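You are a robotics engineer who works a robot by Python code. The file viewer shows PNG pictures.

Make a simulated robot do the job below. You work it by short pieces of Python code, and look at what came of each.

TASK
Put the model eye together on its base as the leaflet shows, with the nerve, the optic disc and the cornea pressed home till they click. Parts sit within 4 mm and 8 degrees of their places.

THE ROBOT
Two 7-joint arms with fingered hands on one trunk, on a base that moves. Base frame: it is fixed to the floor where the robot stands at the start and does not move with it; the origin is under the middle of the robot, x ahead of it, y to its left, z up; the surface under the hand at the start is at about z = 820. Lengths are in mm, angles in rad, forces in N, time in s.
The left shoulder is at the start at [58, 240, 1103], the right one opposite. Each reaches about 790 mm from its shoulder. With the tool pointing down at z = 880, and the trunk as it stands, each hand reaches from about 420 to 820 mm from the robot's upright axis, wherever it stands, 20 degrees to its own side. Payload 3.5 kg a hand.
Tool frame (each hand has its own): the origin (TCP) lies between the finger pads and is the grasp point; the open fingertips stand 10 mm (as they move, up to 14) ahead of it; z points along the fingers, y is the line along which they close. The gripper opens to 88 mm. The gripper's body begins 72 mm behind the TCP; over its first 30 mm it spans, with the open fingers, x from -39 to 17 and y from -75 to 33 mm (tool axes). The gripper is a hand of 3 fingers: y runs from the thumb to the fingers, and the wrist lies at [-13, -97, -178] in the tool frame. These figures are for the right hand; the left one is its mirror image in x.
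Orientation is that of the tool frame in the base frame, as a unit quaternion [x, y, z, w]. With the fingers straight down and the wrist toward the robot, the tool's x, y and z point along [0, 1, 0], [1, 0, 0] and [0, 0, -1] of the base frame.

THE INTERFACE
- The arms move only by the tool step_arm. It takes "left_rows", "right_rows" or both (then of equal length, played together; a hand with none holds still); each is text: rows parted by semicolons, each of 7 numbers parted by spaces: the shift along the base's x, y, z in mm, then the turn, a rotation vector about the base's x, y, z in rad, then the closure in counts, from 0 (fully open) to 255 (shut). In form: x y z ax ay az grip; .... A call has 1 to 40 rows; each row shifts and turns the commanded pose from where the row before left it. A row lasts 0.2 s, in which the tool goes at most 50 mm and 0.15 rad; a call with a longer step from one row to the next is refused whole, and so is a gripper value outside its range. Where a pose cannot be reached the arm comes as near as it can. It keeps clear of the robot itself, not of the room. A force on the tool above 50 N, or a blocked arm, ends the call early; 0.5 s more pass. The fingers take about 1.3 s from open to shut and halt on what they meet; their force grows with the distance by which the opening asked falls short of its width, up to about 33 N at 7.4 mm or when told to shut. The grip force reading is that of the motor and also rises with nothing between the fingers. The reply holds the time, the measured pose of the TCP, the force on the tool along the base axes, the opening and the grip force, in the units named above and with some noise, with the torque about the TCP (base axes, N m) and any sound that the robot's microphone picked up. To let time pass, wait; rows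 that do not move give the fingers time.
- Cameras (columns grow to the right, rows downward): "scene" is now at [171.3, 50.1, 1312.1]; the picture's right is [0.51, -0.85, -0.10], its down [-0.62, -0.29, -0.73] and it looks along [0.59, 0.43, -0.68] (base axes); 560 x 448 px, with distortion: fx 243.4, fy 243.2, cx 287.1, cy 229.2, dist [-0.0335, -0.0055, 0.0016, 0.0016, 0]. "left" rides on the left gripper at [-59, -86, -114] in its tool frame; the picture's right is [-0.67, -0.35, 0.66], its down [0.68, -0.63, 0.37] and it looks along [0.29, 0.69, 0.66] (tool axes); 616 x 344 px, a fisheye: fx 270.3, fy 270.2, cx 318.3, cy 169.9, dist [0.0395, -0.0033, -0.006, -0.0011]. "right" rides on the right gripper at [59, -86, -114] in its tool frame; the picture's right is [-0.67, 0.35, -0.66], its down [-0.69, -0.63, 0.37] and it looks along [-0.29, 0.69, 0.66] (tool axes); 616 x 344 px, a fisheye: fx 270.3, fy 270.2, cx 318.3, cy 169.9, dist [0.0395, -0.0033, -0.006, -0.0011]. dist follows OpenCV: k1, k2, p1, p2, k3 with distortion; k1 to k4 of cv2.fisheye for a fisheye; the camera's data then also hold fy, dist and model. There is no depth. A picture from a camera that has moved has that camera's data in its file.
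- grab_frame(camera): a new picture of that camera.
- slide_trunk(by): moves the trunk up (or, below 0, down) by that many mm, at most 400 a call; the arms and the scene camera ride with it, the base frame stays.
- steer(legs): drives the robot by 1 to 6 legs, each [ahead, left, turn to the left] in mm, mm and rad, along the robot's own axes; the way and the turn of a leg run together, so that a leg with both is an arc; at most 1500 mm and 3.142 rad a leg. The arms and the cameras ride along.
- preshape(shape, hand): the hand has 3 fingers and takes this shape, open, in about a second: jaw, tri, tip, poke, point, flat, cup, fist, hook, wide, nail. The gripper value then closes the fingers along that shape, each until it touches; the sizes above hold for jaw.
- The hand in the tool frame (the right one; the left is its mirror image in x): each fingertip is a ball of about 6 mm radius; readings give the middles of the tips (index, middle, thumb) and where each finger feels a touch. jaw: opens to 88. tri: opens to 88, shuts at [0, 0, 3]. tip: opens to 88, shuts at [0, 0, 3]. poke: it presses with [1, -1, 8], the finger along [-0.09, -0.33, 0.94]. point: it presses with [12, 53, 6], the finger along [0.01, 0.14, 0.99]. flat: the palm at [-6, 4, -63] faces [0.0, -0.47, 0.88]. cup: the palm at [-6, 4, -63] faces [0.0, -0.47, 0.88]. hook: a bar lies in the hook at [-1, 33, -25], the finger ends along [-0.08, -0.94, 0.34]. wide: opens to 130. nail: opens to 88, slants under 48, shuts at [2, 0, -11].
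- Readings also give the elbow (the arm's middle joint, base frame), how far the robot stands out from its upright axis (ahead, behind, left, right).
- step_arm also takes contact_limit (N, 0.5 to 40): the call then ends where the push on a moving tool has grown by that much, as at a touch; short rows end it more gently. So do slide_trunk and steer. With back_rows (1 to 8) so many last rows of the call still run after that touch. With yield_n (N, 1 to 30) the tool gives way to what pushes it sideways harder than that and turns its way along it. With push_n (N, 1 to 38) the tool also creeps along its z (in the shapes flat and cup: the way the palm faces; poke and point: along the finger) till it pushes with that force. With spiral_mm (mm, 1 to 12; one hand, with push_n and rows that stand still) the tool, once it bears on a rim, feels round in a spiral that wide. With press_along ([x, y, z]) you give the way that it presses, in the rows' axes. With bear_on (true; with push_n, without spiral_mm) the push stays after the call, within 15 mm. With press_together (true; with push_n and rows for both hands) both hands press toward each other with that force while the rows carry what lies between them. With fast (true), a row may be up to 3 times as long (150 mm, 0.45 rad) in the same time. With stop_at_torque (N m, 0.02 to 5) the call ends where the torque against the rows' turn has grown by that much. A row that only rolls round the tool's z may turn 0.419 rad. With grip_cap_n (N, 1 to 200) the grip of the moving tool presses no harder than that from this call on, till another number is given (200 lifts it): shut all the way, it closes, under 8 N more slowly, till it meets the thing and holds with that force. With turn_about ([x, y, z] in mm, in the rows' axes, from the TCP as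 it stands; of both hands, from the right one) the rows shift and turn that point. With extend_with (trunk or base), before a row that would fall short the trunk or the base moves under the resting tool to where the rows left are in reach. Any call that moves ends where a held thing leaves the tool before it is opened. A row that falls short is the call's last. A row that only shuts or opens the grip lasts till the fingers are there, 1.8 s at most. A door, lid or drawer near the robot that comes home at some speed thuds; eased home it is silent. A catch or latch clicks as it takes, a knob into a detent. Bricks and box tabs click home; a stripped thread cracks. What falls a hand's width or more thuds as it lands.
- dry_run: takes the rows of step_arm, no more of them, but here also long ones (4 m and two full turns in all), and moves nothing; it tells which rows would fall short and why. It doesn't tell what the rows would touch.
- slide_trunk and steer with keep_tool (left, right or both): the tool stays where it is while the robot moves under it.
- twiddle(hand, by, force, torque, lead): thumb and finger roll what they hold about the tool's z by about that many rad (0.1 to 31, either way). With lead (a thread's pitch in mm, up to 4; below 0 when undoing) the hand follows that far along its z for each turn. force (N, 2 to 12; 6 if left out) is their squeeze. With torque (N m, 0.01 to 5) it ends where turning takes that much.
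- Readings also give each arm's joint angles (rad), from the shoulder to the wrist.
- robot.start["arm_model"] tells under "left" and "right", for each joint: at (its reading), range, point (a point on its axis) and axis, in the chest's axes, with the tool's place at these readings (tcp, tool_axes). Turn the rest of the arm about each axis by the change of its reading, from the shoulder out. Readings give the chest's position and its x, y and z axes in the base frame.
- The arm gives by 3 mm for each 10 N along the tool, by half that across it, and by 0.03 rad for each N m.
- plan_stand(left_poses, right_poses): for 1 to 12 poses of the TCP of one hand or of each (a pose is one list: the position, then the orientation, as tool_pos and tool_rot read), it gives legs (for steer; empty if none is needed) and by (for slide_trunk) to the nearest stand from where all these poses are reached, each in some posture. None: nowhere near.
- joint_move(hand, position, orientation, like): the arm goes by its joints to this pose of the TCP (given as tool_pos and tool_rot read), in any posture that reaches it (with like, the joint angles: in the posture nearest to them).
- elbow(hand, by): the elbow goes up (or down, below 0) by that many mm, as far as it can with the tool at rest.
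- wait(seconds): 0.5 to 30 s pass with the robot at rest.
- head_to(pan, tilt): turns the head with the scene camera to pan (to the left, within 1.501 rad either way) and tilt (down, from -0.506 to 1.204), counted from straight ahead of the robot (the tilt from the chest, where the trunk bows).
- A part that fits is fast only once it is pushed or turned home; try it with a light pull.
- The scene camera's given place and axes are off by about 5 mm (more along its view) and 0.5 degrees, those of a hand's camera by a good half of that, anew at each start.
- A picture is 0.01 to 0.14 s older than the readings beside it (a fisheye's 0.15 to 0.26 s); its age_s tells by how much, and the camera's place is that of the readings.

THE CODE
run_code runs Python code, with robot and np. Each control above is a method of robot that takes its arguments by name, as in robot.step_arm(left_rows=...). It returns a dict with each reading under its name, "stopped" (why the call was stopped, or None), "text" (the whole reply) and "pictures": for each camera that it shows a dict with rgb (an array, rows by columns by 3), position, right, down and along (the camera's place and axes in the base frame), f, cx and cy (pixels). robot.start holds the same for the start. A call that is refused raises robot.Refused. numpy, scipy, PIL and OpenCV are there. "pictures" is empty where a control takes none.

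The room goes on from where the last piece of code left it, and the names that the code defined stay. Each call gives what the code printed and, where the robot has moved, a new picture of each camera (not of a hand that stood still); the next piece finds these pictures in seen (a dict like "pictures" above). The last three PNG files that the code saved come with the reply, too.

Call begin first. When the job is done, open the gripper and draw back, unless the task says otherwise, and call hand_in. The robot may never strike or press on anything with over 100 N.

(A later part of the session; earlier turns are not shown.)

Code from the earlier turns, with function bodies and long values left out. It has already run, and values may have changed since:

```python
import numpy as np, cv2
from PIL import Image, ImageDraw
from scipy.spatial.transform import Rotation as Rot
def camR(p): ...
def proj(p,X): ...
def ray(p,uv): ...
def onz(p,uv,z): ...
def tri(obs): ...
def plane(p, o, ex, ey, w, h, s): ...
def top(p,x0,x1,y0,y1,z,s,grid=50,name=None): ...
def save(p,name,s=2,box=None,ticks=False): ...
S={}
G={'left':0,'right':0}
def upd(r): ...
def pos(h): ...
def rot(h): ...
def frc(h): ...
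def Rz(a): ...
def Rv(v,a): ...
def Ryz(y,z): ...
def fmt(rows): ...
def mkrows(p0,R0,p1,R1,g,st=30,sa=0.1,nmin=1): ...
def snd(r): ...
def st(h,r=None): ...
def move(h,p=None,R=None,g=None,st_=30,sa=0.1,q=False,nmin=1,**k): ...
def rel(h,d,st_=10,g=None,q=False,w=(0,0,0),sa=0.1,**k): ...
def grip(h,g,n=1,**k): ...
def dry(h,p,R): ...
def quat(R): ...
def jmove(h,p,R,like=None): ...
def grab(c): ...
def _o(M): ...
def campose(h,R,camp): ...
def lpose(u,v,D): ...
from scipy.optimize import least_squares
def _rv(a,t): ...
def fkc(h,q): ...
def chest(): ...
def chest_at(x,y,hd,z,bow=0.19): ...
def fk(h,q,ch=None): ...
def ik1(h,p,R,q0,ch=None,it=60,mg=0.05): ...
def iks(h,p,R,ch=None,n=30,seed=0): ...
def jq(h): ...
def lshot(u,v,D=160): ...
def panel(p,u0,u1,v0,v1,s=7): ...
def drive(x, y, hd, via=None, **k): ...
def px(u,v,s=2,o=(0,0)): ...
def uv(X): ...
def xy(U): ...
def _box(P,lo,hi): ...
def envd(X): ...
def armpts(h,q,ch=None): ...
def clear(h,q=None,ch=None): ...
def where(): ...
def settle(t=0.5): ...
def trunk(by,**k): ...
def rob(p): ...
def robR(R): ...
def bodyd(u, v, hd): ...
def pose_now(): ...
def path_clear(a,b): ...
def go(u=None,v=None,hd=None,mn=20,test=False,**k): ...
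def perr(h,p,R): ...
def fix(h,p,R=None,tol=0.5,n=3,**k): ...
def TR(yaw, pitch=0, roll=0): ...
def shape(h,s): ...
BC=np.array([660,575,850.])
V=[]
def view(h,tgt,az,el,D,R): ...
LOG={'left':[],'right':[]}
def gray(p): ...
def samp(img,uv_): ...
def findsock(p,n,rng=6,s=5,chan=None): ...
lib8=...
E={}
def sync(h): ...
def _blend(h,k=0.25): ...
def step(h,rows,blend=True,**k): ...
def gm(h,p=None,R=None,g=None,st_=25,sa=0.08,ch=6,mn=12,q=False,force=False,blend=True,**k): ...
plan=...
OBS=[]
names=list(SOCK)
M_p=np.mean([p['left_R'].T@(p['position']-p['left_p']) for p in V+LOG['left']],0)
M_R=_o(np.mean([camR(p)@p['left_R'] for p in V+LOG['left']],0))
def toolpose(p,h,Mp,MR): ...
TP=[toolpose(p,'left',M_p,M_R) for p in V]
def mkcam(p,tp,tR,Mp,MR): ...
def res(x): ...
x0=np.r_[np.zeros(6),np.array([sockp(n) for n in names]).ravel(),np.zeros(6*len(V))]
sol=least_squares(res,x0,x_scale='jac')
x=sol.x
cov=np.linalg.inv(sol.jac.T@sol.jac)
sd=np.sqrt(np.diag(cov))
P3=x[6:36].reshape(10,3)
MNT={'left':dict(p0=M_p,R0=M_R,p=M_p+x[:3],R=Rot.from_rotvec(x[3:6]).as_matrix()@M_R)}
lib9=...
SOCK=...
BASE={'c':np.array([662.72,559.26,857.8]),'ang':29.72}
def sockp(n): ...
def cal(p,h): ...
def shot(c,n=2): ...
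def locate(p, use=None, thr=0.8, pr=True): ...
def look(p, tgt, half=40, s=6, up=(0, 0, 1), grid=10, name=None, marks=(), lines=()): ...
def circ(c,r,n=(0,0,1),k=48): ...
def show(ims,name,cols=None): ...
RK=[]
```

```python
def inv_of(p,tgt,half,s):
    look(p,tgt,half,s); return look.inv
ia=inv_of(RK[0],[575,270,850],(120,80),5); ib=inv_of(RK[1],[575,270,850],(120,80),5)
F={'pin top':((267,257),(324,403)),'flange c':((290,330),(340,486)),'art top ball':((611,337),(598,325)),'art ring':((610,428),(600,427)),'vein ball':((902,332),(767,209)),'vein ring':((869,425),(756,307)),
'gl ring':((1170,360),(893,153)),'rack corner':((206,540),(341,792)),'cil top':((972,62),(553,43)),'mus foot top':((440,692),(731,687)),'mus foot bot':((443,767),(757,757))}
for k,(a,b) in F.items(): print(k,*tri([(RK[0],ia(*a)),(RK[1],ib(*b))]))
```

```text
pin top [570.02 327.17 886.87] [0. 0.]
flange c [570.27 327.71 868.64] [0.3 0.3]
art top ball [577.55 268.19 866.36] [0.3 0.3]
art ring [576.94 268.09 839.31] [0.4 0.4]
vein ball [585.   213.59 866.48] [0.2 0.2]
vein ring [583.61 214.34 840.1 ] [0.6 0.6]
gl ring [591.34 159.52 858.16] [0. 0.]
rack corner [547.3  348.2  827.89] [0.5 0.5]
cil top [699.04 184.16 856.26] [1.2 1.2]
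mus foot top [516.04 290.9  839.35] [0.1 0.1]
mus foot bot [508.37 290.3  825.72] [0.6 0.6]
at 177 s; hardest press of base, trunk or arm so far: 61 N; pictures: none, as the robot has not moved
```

```python
gm('left',[600,400,1010],TR(10,0))
FT={}
ims=[]
for s in('jaw','tri','tip','nail','wide'):
    shape('left',s); FT[s]=[]
    for g in(0,60,120,160,190,220,240,255):
        step('left',[[0]*6+[g]]); settle(0.5); FT[s].append((g,S['left_opening'],np.array(S['left_fingertips']))); print('  ',g,S['left_opening'],S['left_fingertips'],S['left_finger_force'])
        if g==190:
            p=shot('left',1); im=p['rgb'].copy(); o=save(im,None,3,(200,100,400,280))
            for t in S['left_fingertips']:
                X=p['tp']+p['tR']@np.array(t); u=(proj(p,X)-[200,100]+.5)*3; cv2.circle(o,(int(u[0]),int(u[1])),int(6*270/np.linalg.norm(X-p['position'])*3),(0,255,0),1)
            ims.append(o)
show(ims,'a.png',3)
```

```text
err 0.9 mm 0.3 deg q [ 1.64  1.31 -1.22  1.85  1.65 -1.45  1.43] clr ('ledge', 130) left p=[ 600.3  400.  1010.8] F=[-0.6  0.4 -0.1] T=[-0.04 -0.02 -0.02] open=0.0 ff=0.0
jaw 80.0 [[-5.6, 43.2, 4.2], [9.1, 45.3, 4.5], [-2.3, -47.1, 1.5]]
   0 86.5 [[-4.1, 47.3, 3.2], [9.4, 50.0, 3.7], [1.0, -50.3, 1.2]] 0.0
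   60 67.5 [[-5.4, 39.4, 3.1], [9.1, 39.3, 2.5], [-0.5, -39.4, 1.9]] 0.2
   120 46.2 [[-5.2, 29.3, 3.4], [8.8, 28.6, 2.6], [0.6, -29.8, 2.6]] 0.0
   160 33.0 [[-5.2, 22.4, 2.5], [9.6, 21.7, 3.4], [-0.3, -24.4, 1.6]] 0.0
   190 21.5 [[-4.8, 16.5, 3.9], [8.3, 16.9, 3.4], [-0.3, -18.2, 2.2]] 0.2
   220 11.9 [[-5.0, 11.8, 2.5], [8.8, 12.0, 2.6], [-0.1, -12.0, 2.4]] 0.1
   240 6.7 [[-5.4, 9.1, 3.6], [8.4, 8.7, 2.6], [-0.2, -9.5, 1.8]] 0.1
   255 0.0 [[-5.6, -2.3, 1.2], [9.4, 1.4, 0.4], [2.3, 1.9, -1.0]] 32.8
tri 81.6 [[-7.8, 43.8, 3.6], [7.9, 47.3, 4.1], [-0.2, -43.3, 2.6]]
   0 85.6 [[-7.5, 48.9, 2.0], [7.0, 50.4, 4.2], [-0.7, -50.3, 0.9]] 0.0
   60 67.7 [[-7.4, 38.9, 3.2], [7.3, 40.3, 3.3], [-0.3, -39.7, 2.7]] 0.1
   120 44.8 [[-6.9, 28.9, 4.0], [6.9, 28.5, 2.9], [-0.3, -29.7, 1.5]] 0.1
   160 32.0 [[-7.0, 22.2, 3.1], [6.7, 22.2, 2.8], [-1.0, -21.8, 1.9]] 0.0
   190 23.5 [[-7.2, 17.0, 2.2], [7.7, 16.7, 2.6], [-0.5, -18.2, 2.4]] 0.1
   220 13.6 [[-7.8, 12.5, 3.7], [6.4, 11.5, 3.2], [-0.2, -13.0, 2.1]] 0.0
   240 4.4 [[-7.1, 7.8, 4.7], [7.4, 8.1, 3.0], [0.2, -8.1, 1.2]] 0.1
   255 0.0 [[-5.5, -3.2, 0.5], [8.6, -6.5, -4.5], [-0.1, 10.4, -3.7]] 33.4
tip 80.0 [[-2.1, 45.6, 3.4], [6.3, -3.2, -39.7], [1.7, -45.5, 3.5]]
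   0 84.0 [[-1.4, 45.3, 3.3], [6.6, -3.2, -39.1], [-0.4, -50.3, 0.8]] 0.1
   60 68.4 [[0.4, 40.0, 2.9], [7.0, -2.6, -39.5], [0.2, -40.0, 2.9]] 0.0
   120 45.8 [[-0.3, 29.4, 4.2], [6.7, -3.1, -39.0], [-0.2, -30.5, 3.2]] 0.0
   160 30.9 [[0.0, 22.0, 3.7], [6.7, -3.1, -39.0], [0.0, -23.4, 3.1]] 0.1
   190 18.4 [[-0.6, 15.5, 4.2], [6.5, -3.5, -40.5], [0.0, -18.5, 2.8]] 0.0
   220 10.9 [[0.2, 11.7, 3.8], [6.9, -2.9, -38.9], [0.8, -11.7, 2.0]] 0.0
   240 5.5 [[-1.4, 7.8, 3.1], [6.4, -2.8, -40.2], [1.0, -9.2, 2.8]] 0.0
   255 0.0 [[-5.6, -20.9, -10.0], [7.9, 1.2, -43.8], [2.8, 13.6, -5.9]] 32.6
nail 77.9 [[0.4, 46.5, 3.0], [8.4, -2.7, -40.3], [0.5, -42.8, 2.6]]
   0 82.5 [[0.2, 49.3, 2.0], [8.4, -2.7, -40.3], [-0.5, -50.6, 0.0]] 0.1
   60 66.9 [[0.2, 38.2, 0.6], [7.8, -3.3, -38.8], [0.4, -40.5, -0.2]] 0.0
   120 47.2 [[-1.2, 28.6, -11.2], [8.2, -3.3, -40.9], [-0.8, -29.8, -10.2]] 0.1
   160 33.1 [[-0.9, 21.5, -9.3], [8.2, -3.3, -40.9], [-0.4, -22.6, -13.0]] 0.0
   190 22.5 [[-1.4, 16.6, -9.5], [7.3, -3.0, -39.8], [-0.6, -18.0, -11.6]] 0.1
   220 10.8 [[-2.4, 12.2, -10.2], [7.3, -3.0, -39.8], [-1.4, -12.6, -10.5]] 0.0
   240 5.8 [[-4.1, 8.7, -11.2], [7.6, -2.7, -38.4], [-1.7, -9.0, -11.5]] 0.0
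   255 0.1 [[-3.0, 2.3, -10.3], [7.1, -3.9, -45.2], [-1.6, -3.5, -12.6]] 32.7
wide 123.5 [[-4.2, 67.0, -9.2], [9.9, 62.9, -6.7], [1.4, -67.2, -8.8]]
   0 129.0 [[-4.8, 70.6, -12.0], [9.1, 72.1, -11.5], [0.1, -70.8, -12.9]] 0.1
   60 100.1 [[-5.8, 55.2, -1.0], [8.3, 56.4, -0.3], [0.1, -55.9, -1.8]] 0.1
   120 69.3 [[-5.1, 39.7, 3.8], [8.5, 41.1, 4.1], [-0.2, -41.3, 3.5]] 0.1
   160 47.2 [[-5.0, 30.3, 3.7], [9.2, 30.3, 2.5], [-0.5, -31.1, 2.9]] 0.1
   190 31.4 [[-4.3, 21.6, 4.3], [8.9, 23.1, 3.4], [0.0, -23.0, 1.8]] 0.0
   220 19.2 [[-5.4, 15.5, 3.1], [9.6, 14.9, 3.5], [0.6, -14.8, 2.2]] 0.1
   240 7.6 [[-4.6, 9.0, 3.0], [8.8, 10.3, 3.0], [0.4, -9.6, 2.5]] 0.1
   255 0.2 [[-3.6, -2.6, 0.9], [10.2, 1.9, 3.4], [2.3, 2.2, 0.0]] 33.0
at 253 s; hardest press of base, trunk or arm so far: 61 N; pictures: scene, left, a.png
```

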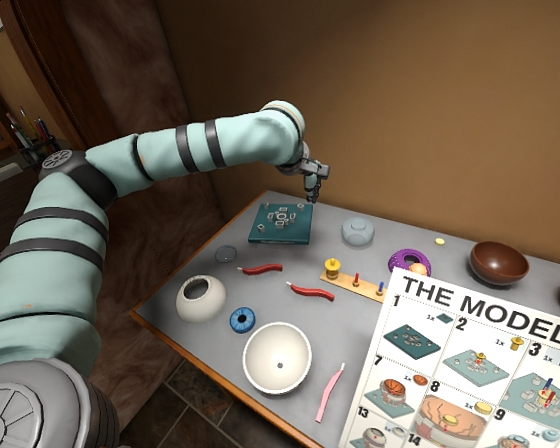

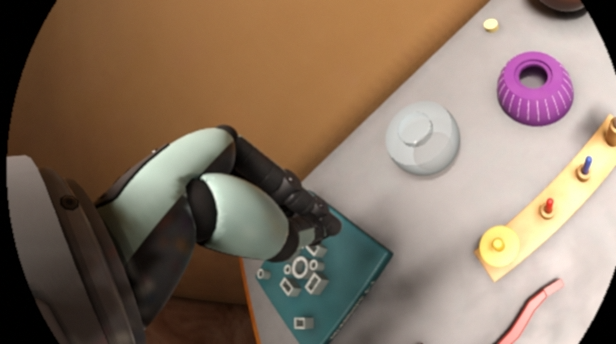

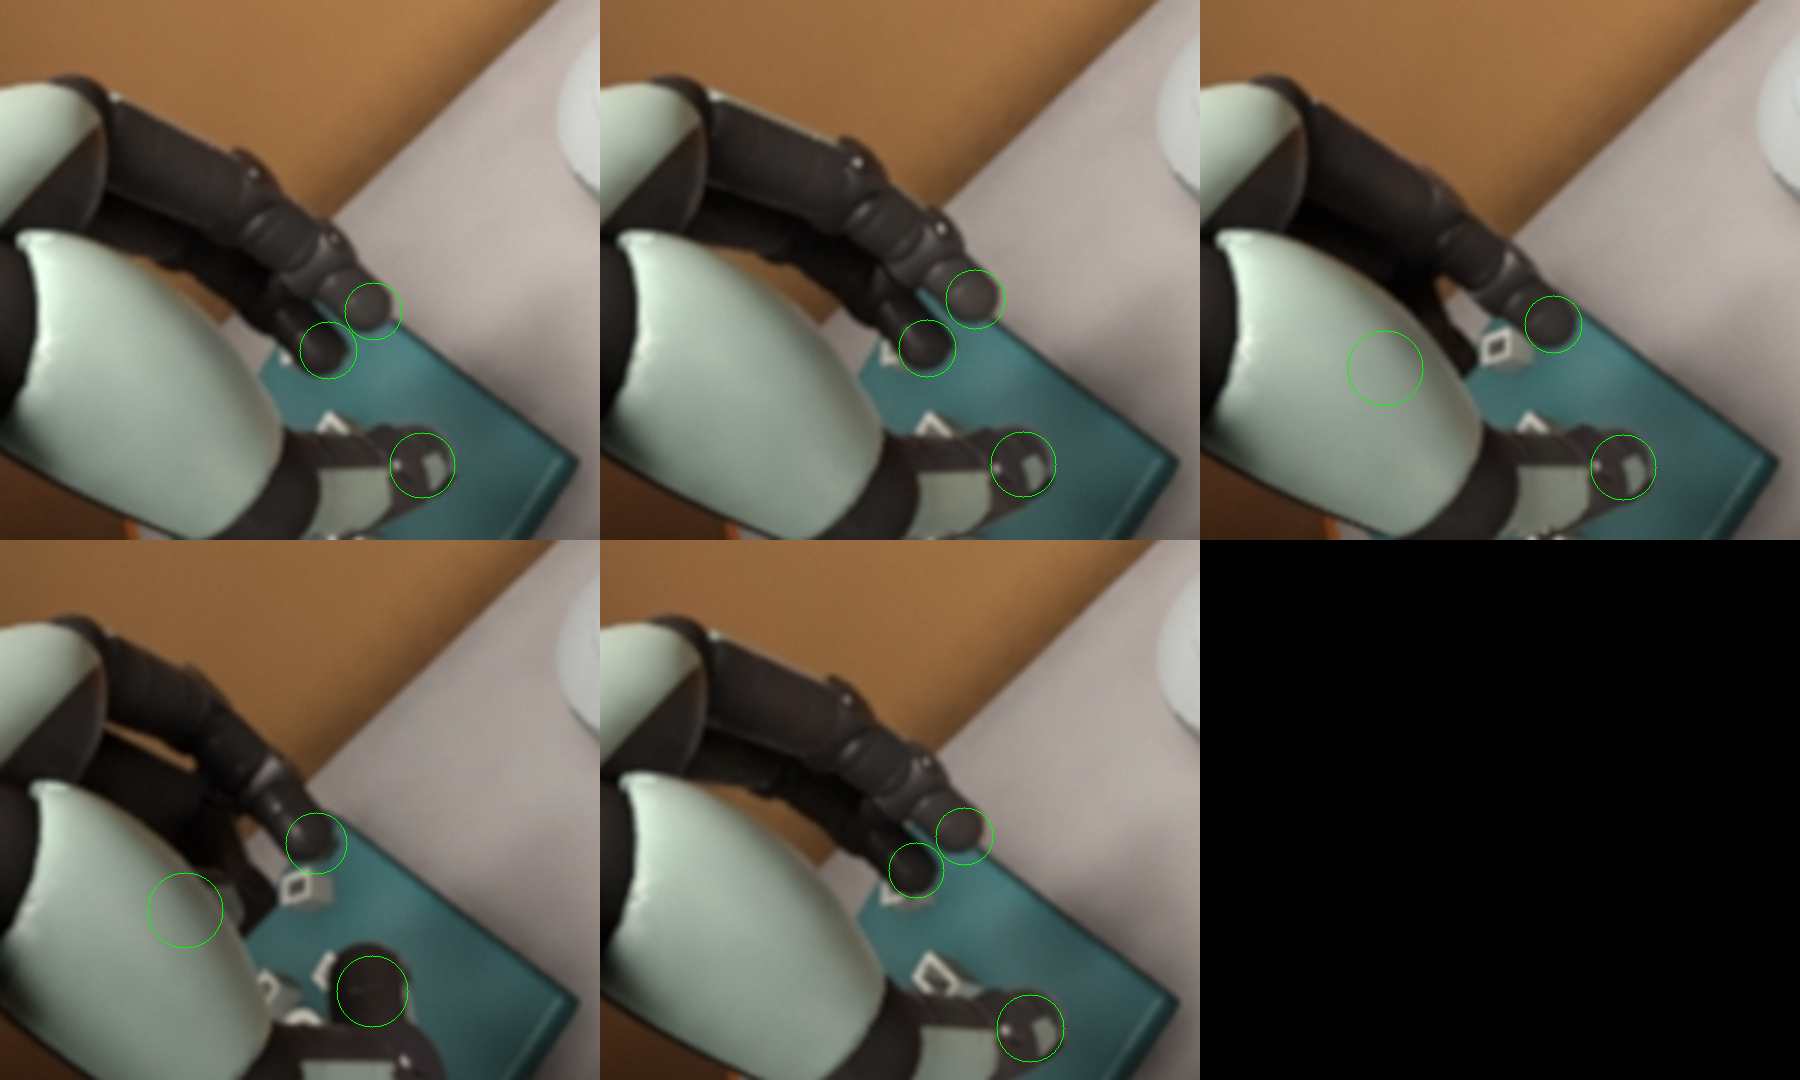

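```python
shape('left','tri')
def gc(w,full=88): return int(np.clip(round(255*(1-w/full)),0,255))
Rn=TR(15)
NV=np.array([570.2,327.5,869])
gm('left',NV+[0,0,90],Rn,g=gc(36))
gm('left',NV+[0,0,42],Rn)
p=shot('left',3); N1=p
def nerve_lines(c): return [circ(c,18),circ(c+[0,0,17.5],4.5),circ(c,5),circ(c+[0,0,-28],10.2)]
show([look(q,NV,35,8,lines=nerve_lines(NV)) for q in(RK[0],RK[1],p)],'a.png')
```

```text
tri 80.4 [[-7.8, 44.3, 4.4], [8.9, 44.9, 4.6], [2.0, -45.2, 3.1]]
err 2.3 mm 0.3 deg q [ 1.64  1.18 -1.31  2.04  1.52 -1.6   1.89] clr ('leaf', 55) left p=[571.7 329.2 958.7] F=[-0.6 -0.9 -0.4] T=[ 0.02  0.01 -0.01] open=30.0 ff=0.0
err 1.0 mm 0.3 deg q [ 1.55  1.13 -1.37  2.03  1.36 -1.53  1.93] clr ('leaf', 68) left p=[570.9 326.9 910.6] F=[-0.7  0.  -0.3] T=[-0.01  0.    0.01] open=36.5 ff=0.1
at 257 s; hardest press of base, trunk or arm so far: 61 N; pictures: scene, left, a.png
```

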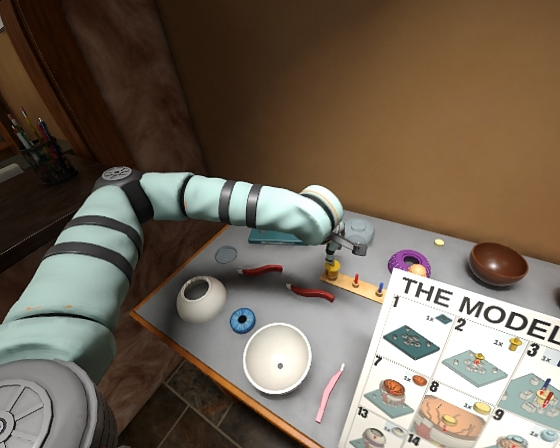

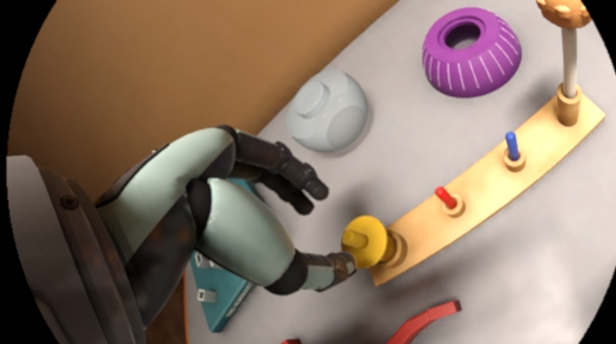

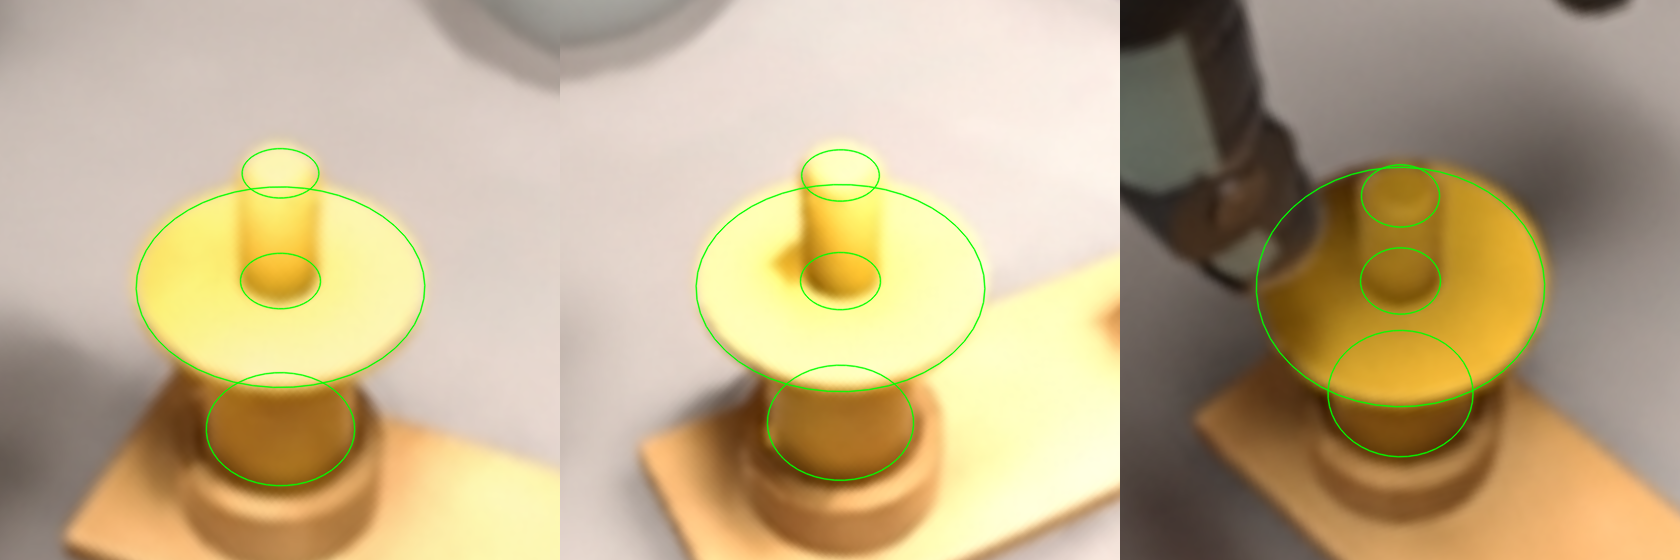

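```python
gp=NV-Rn@np.array([0,1.2,0])
gm('left',gp+[0,0,30],Rn,g=gc(17)); settle()
gm('left',gp+[0,0,15],Rn,st_=5)
r=rel('left',[0,0,-8],st_=1,contact_limit=2); print(r['text'][:600])
```

```text
err 1.1 mm 0.3 deg q [ 1.52  1.13 -1.38  2.03  1.32 -1.52  1.94] clr ('leaf', 72) left p=[569.1 327.6 898. ] F=[0.4 0.1 0. ] T=[-0.01 -0.01 -0.02] open=22.9 ff=2.5
err 1.2 mm 0.3 deg q [ 1.49  1.11 -1.38  2.03  1.28 -1.5   1.94] clr ('leaf', 77) left p=[569.2 327.2 885.2] F=[-0.4 -0.2 -0.4] T=[-0.02 -0.01 -0.03] open=16.5 ff=0.1
left p=[568.8 327.3 879.2] F=[ 0.3  0.4 -0.3] T=[ 0.01  0.01 -0.01] open=16.6 ff=0.0 STOP:stopped in row 8 (left hand): the force on the tool changed by as much as was asked; the commanded pose now lies on the row's line, as far along as the tool got
time: 261.7
left_tool_pos: [568.8, 327.3, 879.2]
left_tool_rot: [0.608, 0.794, 0.002, 0.001]
left_contact_force: [0.3, 0.4, -0.3]
left_torque: [0.01, 0.01, -0.01]
left_opening: 16.6
left_finger_force: 0.0
left_shape: tri
left_fingertips: [[-8.1, 13.2, 2.4], [7.0, 15.8, 4.2], [0.3, -14.8, 1.8]]
left_joint angles: [1.484, 1.107, -1.386, 2.019, 1.267, -1.499, 1.946]
left_elbow: [309.6, 547.1, 1119.7]
right_tool_pos: [515.4, -10.0, 1220.0]
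right_tool_rot: [0.645, 0.764, -0.001, -0.001]
right_contact_force: [-0.9, 0.6, 0.3]
right_torque: [-0.02, 0.0, -0.01]
right_opening: 0.0
right_finger_force: 0.
at 262 s; hardest press of base, trunk or arm so far: 61 N; pictures: scene, left
```

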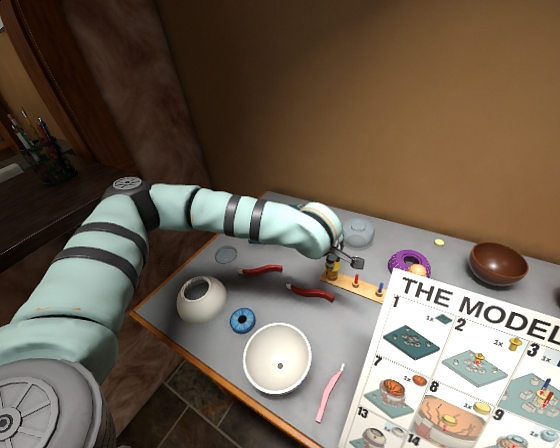

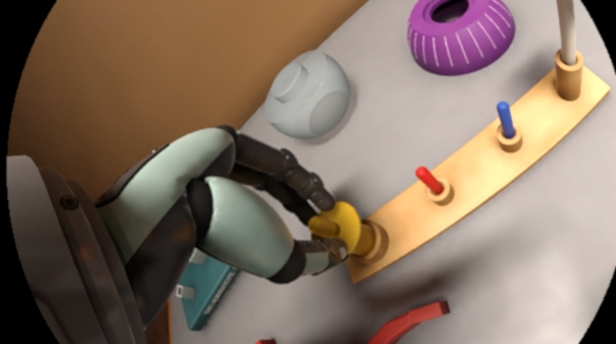

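```python
def touch(h):
    return [l for l in S['text'].split('\n') if l.startswith(h) and ('touch' in l or 'tips' in l)]
gm('left',gp+[0,0,11],Rn,q=True)
r=grip('left',255,grip_cap_n=15); settle(); st('left'); print(touch('left'))
Ng=shot('left',3)
r=rel('left',[0,0,24],st_=4); settle(); st('left'); print(touch('left'))
p=shot('left',3); Nh=p
c=p['tp']+p['tR']@np.array([0,1.2,11.0])
show([look(Ng,NV,35,8,lines=nerve_lines(NV)),look(p,c,35,8,lines=nerve_lines(c)+[circ(c+[0,0,-41],10.2)])],'a.png')
```

```text
left p=[568.9 327.1 879.7] F=[ 0.  -0.7 -0.2] T=[-0.02  0.03  0.02] open=1.9 ff=10.4
left p=[568.8 327.3 879.7] F=[ 0.4  0.7 -1.1] T=[ 0.04 -0.03  0.02] open=3.7 ff=10.4
['left_fingertips: [[-7.1, 6.1, 2.6], [8.0, 5.8, 3.5], [-0.3, -6.7, 2.4]]', 'left_touch: [[-4.2, 4.3, 2.3], [5.0, 3.2, 6.0], [-0.2, -2.8, 2.2]]']
left p=[569.8 325.4 902.9] F=[ 0.6  0.  -0.1] T=[-0.01 -0.01  0.03] open=4.0 ff=10.5
left p=[569.9 325.4 902.8] F=[0.2 0.  0.1] T=[ 0.02  0.01 -0.02] open=4.0 ff=10.6
['left_fingertips: [[-8.0, 6.3, 2.7], [8.0, 5.8, 3.5], [-1.6, -6.5, 0.2]]', 'left_touch: [[-3.5, 4.1, 2.9], [5.4, 4.6, 4.1], [0.6, -2.4, 1.9]]']
at 267 s; hardest press of base, trunk or arm so far: 61 N; pictures: scene, left, a.png
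```

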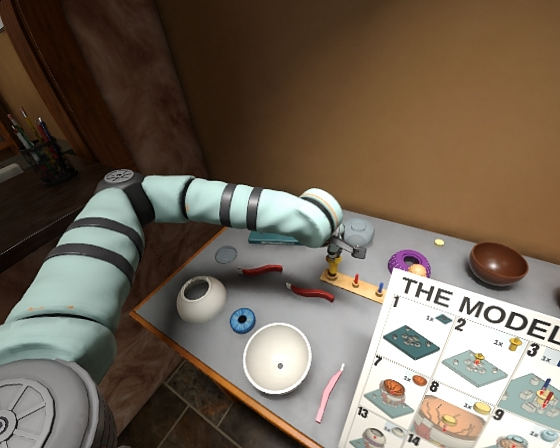

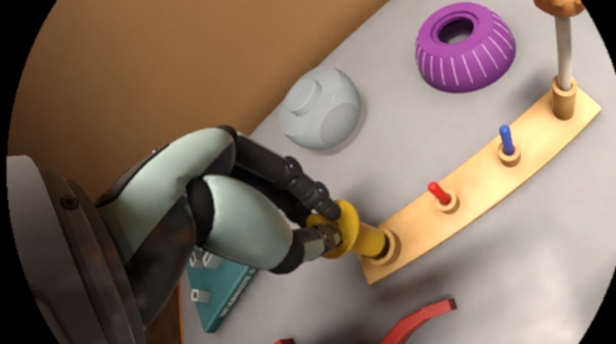

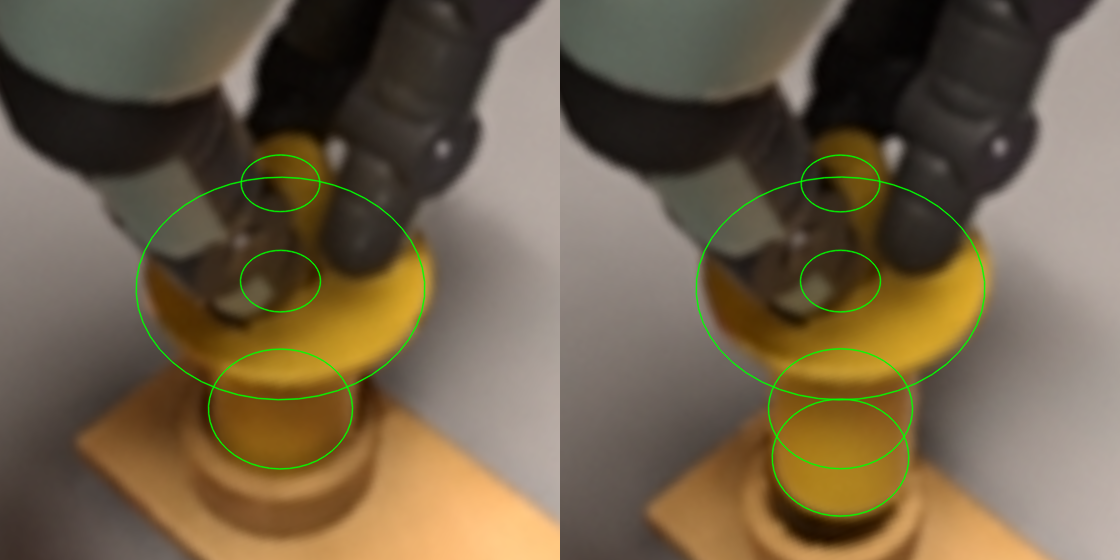

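```python
gm('left',[600,420,935],Rn,st_=15)
p=shot('left',4); Nh=p; print(touch('left'))
c=p['tp']+p['tR']@np.array([0.6,2.3,10.0])
look(p,c+[0,0,-10],40,12,name='a.png'); iv=look.inv
look(p,c+[0,0,-10],40,12,name='b.png',lines=[circ(c,18.5),circ(c+[0,0,19],4.5),circ(c+[0,0,-42],10.3)]);
```

```text
err 1.0 mm 0.2 deg q [ 1.5   1.29 -1.29  1.86  1.43 -1.33  1.53] clr ('ledge', 112) left p=[600.4 420.1 934.1] F=[ 0.2  0.  -0.7] T=[0.01 0.03 0.  ] open=4.0 ff=10.8
[]
at 270 s; hardest press of base, trunk or arm so far: 61 N; pictures: scene, left, a.png, b.png
```

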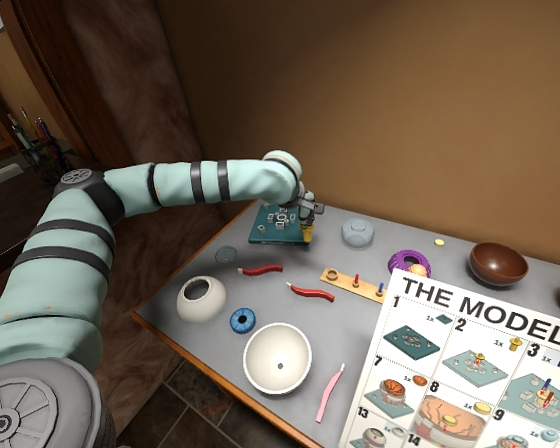

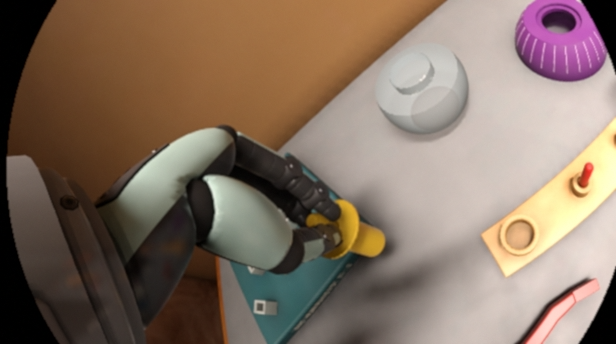

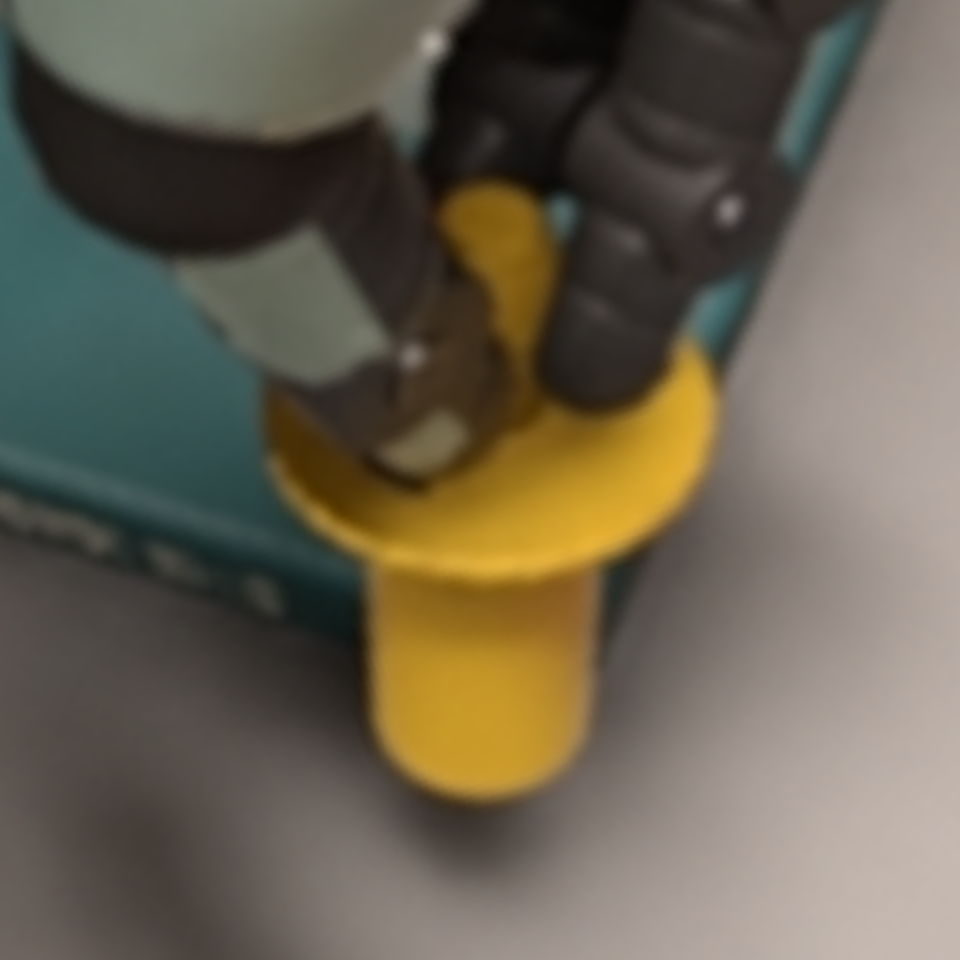

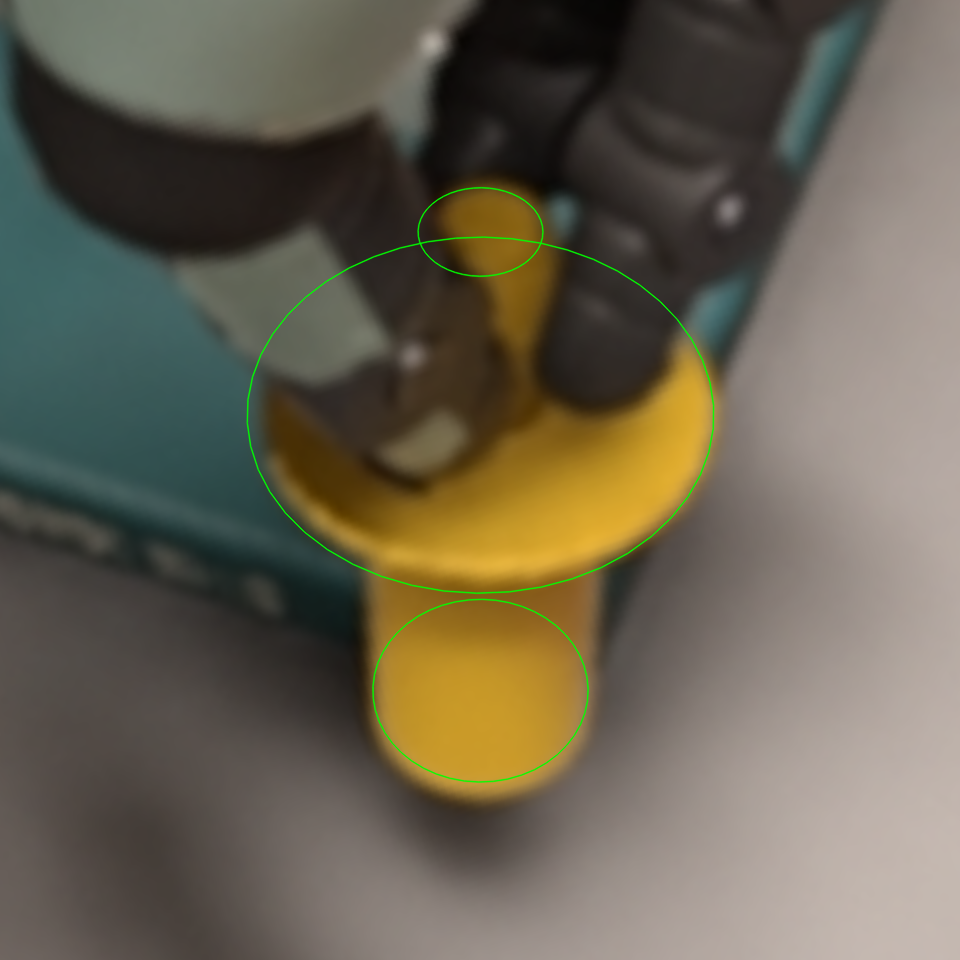

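```python
def align(R,ax_tool,want=(0,0,-1)):
    a=R@np.array(ax_tool,float); a/=np.linalg.norm(a); w=np.cross(a,want); s=np.linalg.norm(w)
    return Rot.from_rotvec(w/max(s,1e-9)*np.arctan2(s,a@np.array(want))).as_matrix()@R
nb=np.array([-0.3,1.0,52.0]); nax=np.array([-0.7,-2.0,42])
Rp=align(TR(20),nax)
gm('left',sockp('c')+[0,0,25]-Rp@nb,Rp,st_=15)
gm('left',sockp('c')+[0,0,3]-Rp@nb,Rp,st_=5)
p=locate(shot('left',4))
b=p['tp']+p['tR']@nb; print('bottom rel',b-sockp('c'))
show([look(p,sockp('c'),30,12),look(p,sockp('c'),30,12,lines=[circ(sockp('c'),15.1),circ(sockp('c'),10.6),circ(b,10.2)])],'a.png')
```

```text
err 1.9 mm 0.4 deg q [ 1.44  1.26 -1.25  1.35  1.49 -1.1   1.06] clr ('ledge', 108) left p=[660.7 559.1 934.6] F=[ 0.  -0.5  0.3] T=[-0.04  0.03  0.02] open=4.0 ff=10.8
err 1.0 mm 0.4 deg q [ 1.4   1.25 -1.26  1.36  1.44 -1.05  1.07] clr ('ledge', 105) left p=[660.  557.8 911.8] F=[-0.4  0.9 -0.1] T=[0.04 0.03 0.02] open=4.0 ff=10.6
locate ['a', 'm180', 'm270', 'p1'] shift [-0.5   0.2  -0.44] [ 0.01  0.04 -0.05] rms px 0.10
bottom rel [-1.09  0.27  1.45]
at 275 s; hardest press of base, trunk or arm so far: 61 N; pictures: scene, left, a.png
```

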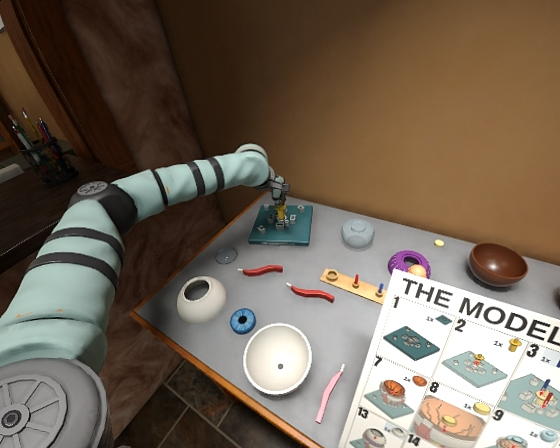

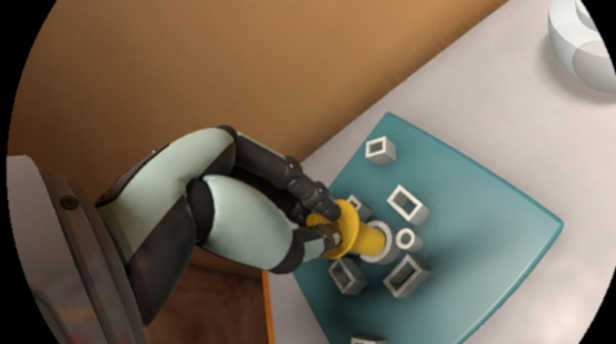

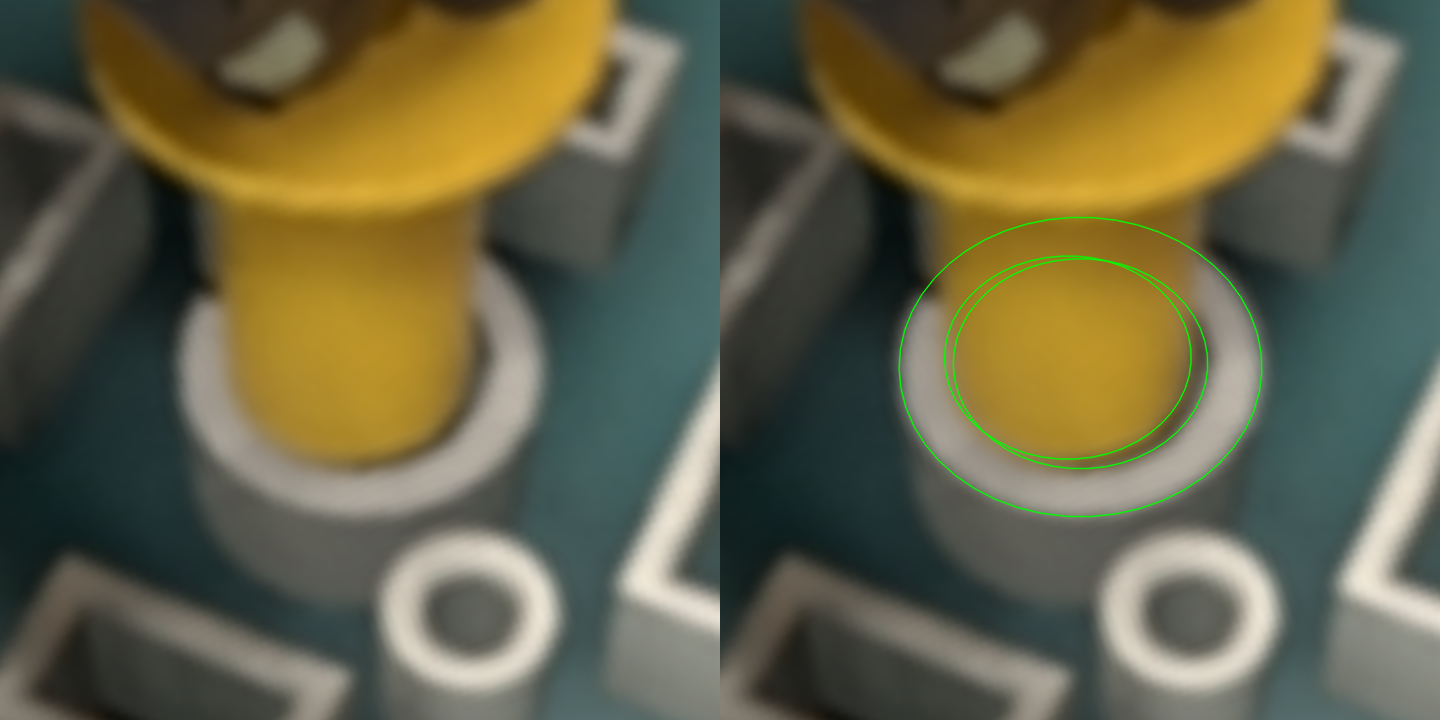

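```python
rel('left',[1.0,-0.3,0],q=True)
p=locate(shot('left',2)); print('bottom rel',p['tp']+p['tR']@nb-sockp('c'))
r=rel('left',[0,0,-20],st_=1,contact_limit=4)
p=locate(shot('left',2)); print('bottom rel',p['tp']+p['tR']@nb-sockp('c')); st('left')
look(p,sockp('c'),40,8,name='a.png');
```

```text
locate ['a', 'm180', 'm270', 'p1'] shift [-0.3  -0.23 -0.28] [-0.    0.02 -0.02] rms px 0.08
bottom rel [ 0.02 -0.3   1.27]
left p=[660.4 557.5 907.9] F=[ 0.1 -0.3  1.2] T=[ 0.01 -0.01  0.01] open=1.7 ff=12.9 STOP:stopped in row 6 (left hand): the force on the tool changed by as much as was asked; the commanded pose now lies on the row's line, as far along as the tool got
locate ['a', 'm180', 'm270', 'p1'] shift [-0.09 -0.58  0.41] [-0.01 -0.   -0.05] rms px 0.08
bottom rel [ 0.4  -0.67 -1.54]
left p=[660.5 557.3 907.5] F=[-0.3 -0.4  0.7] T=[ 0.    0.01 -0.01] open=4.4 ff=10.3
at 278 s; hardest press of base, trunk or arm so far: 61 N; pictures: scene, a.png
```

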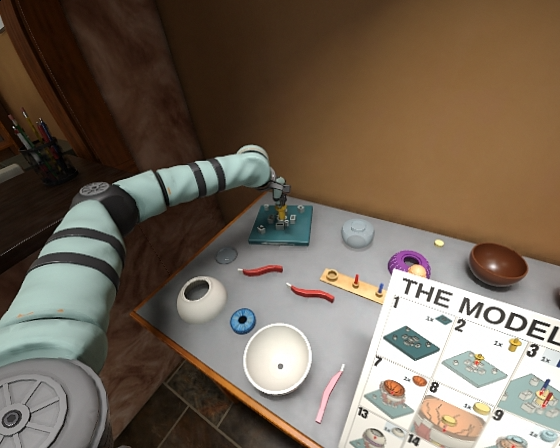

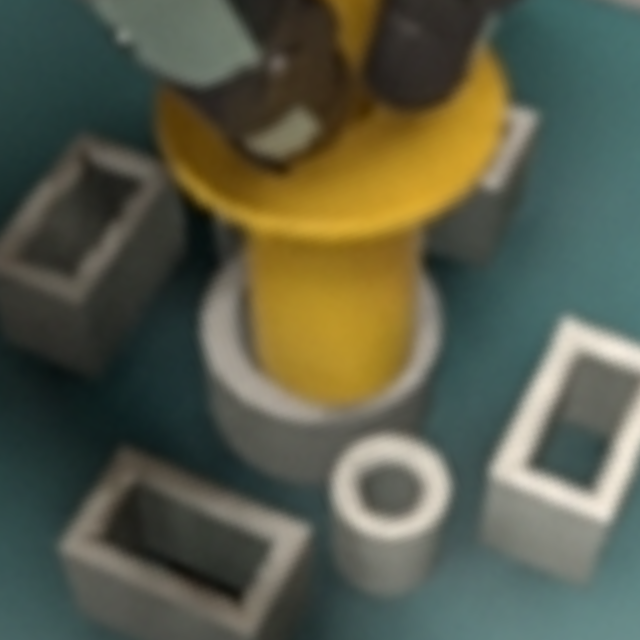

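```python
p0=p
rel('left',[0,0,3],q=True)
p=locate(shot('left',4)); b=p['tp']+p['tR']@nb; print(b-sockp('c'))
c=p['tp']+p['tR']@np.array([0.5,3.3,10]); ax=p['tR']@nax
b0=p0['tp']+p0['tR']@nb
show([look(p0,sockp('c')+[0,0,15],40,9,lines=[circ(sockp('c'),10.6),circ(b0,10.2)]),look(p,sockp('c')+[0,0,15],40,9,lines=[circ(sockp('c'),10.6),circ(b,10.2),circ(c,18.2,ax)])],'a.png')
```

```text
locate ['a', 'm180', 'm270', 'p1'] shift [ 0.4  -0.27  0.02] [-0.   -0.01 -0.01] rms px 0.06
[ 0.29 -1.14  0.74]
at 279 s; hardest press of base, trunk or arm so far: 61 N; pictures: scene, a.png
```

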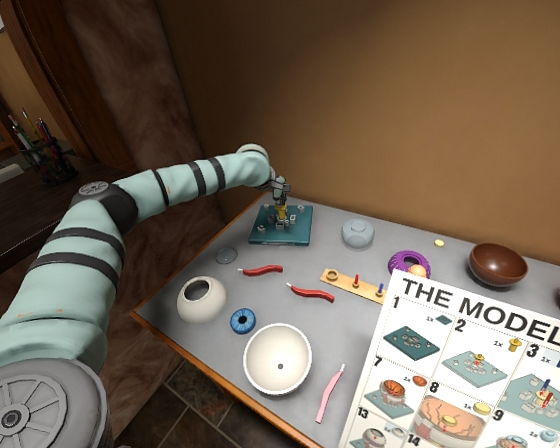

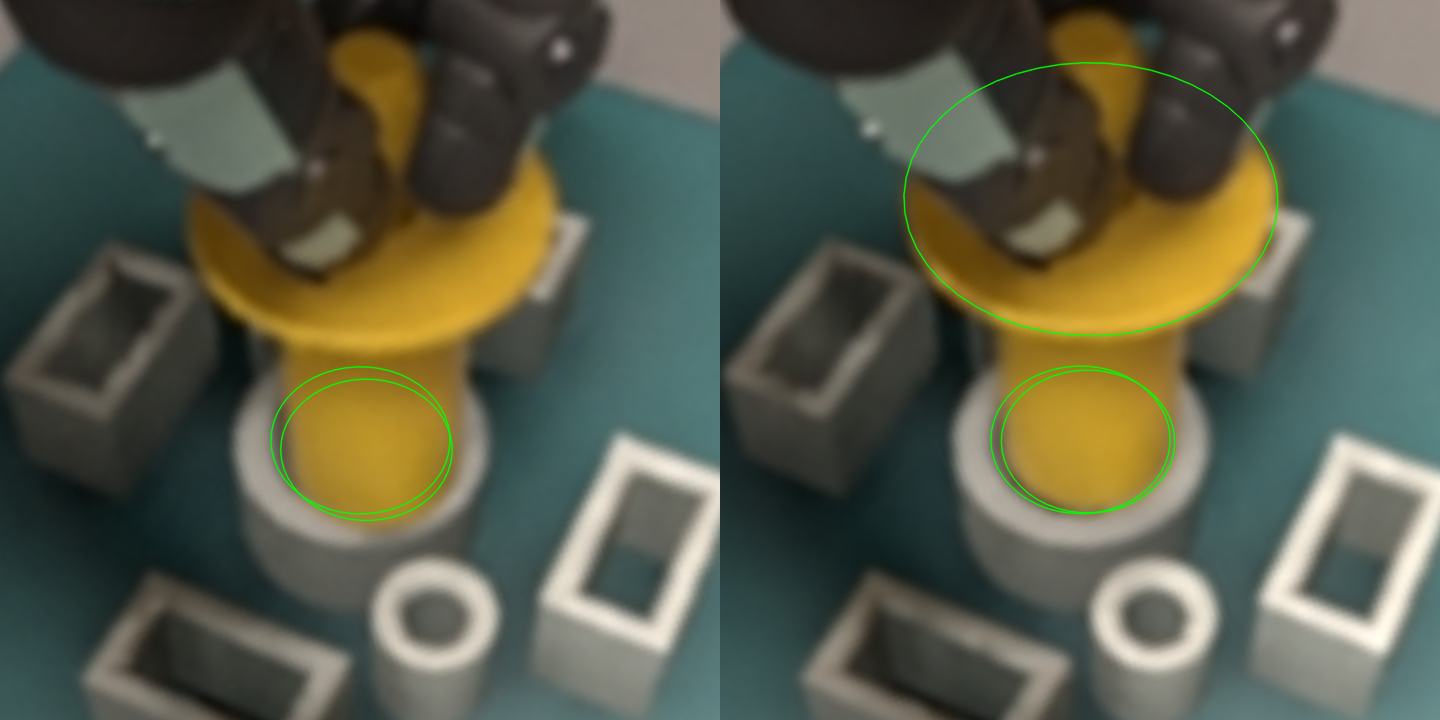

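```python
rel('left',[0.2,1.9,1],q=True)
p=locate(shot('left',2)); print('bottom rel',p['tp']+p['tR']@nb-sockp('c'))
r=rel('left',[0,0,-20],st_=1,contact_limit=4)
p=locate(shot('left',2)); print('bottom rel',p['tp']+p['tR']@nb-sockp('c')); st('left')
look(p,sockp('c'),40,8,name='a.png');
```

```text
locate ['a', 'm180', 'm270', 'p1'] shift [-0.93  0.54  0.34] [ 0.01  0.02 -0.03] rms px 0.08
bottom rel [0.61 0.97 2.34]
left p=[661.3 559.3 892.9] F=[0.3 1.  0.9] T=[ 0.01 -0.04 -0.02] open=3.6 ff=10.4
locate ['a', 'm180', 'm270', 'p1'] shift [-0.85 -0.17 -0.14] [-0.    0.02 -0.03] rms px 0.09
bottom rel [  0.35   0.83 -16.97]
left p=[661.2 559.3 892.8] F=[-0.5 -0.1  2.1] T=[0.03 0.04 0.02] open=3.6 ff=10.4
at 285 s; hardest press of base, trunk or arm so far: 61 N; pictures: scene, left, a.png
```

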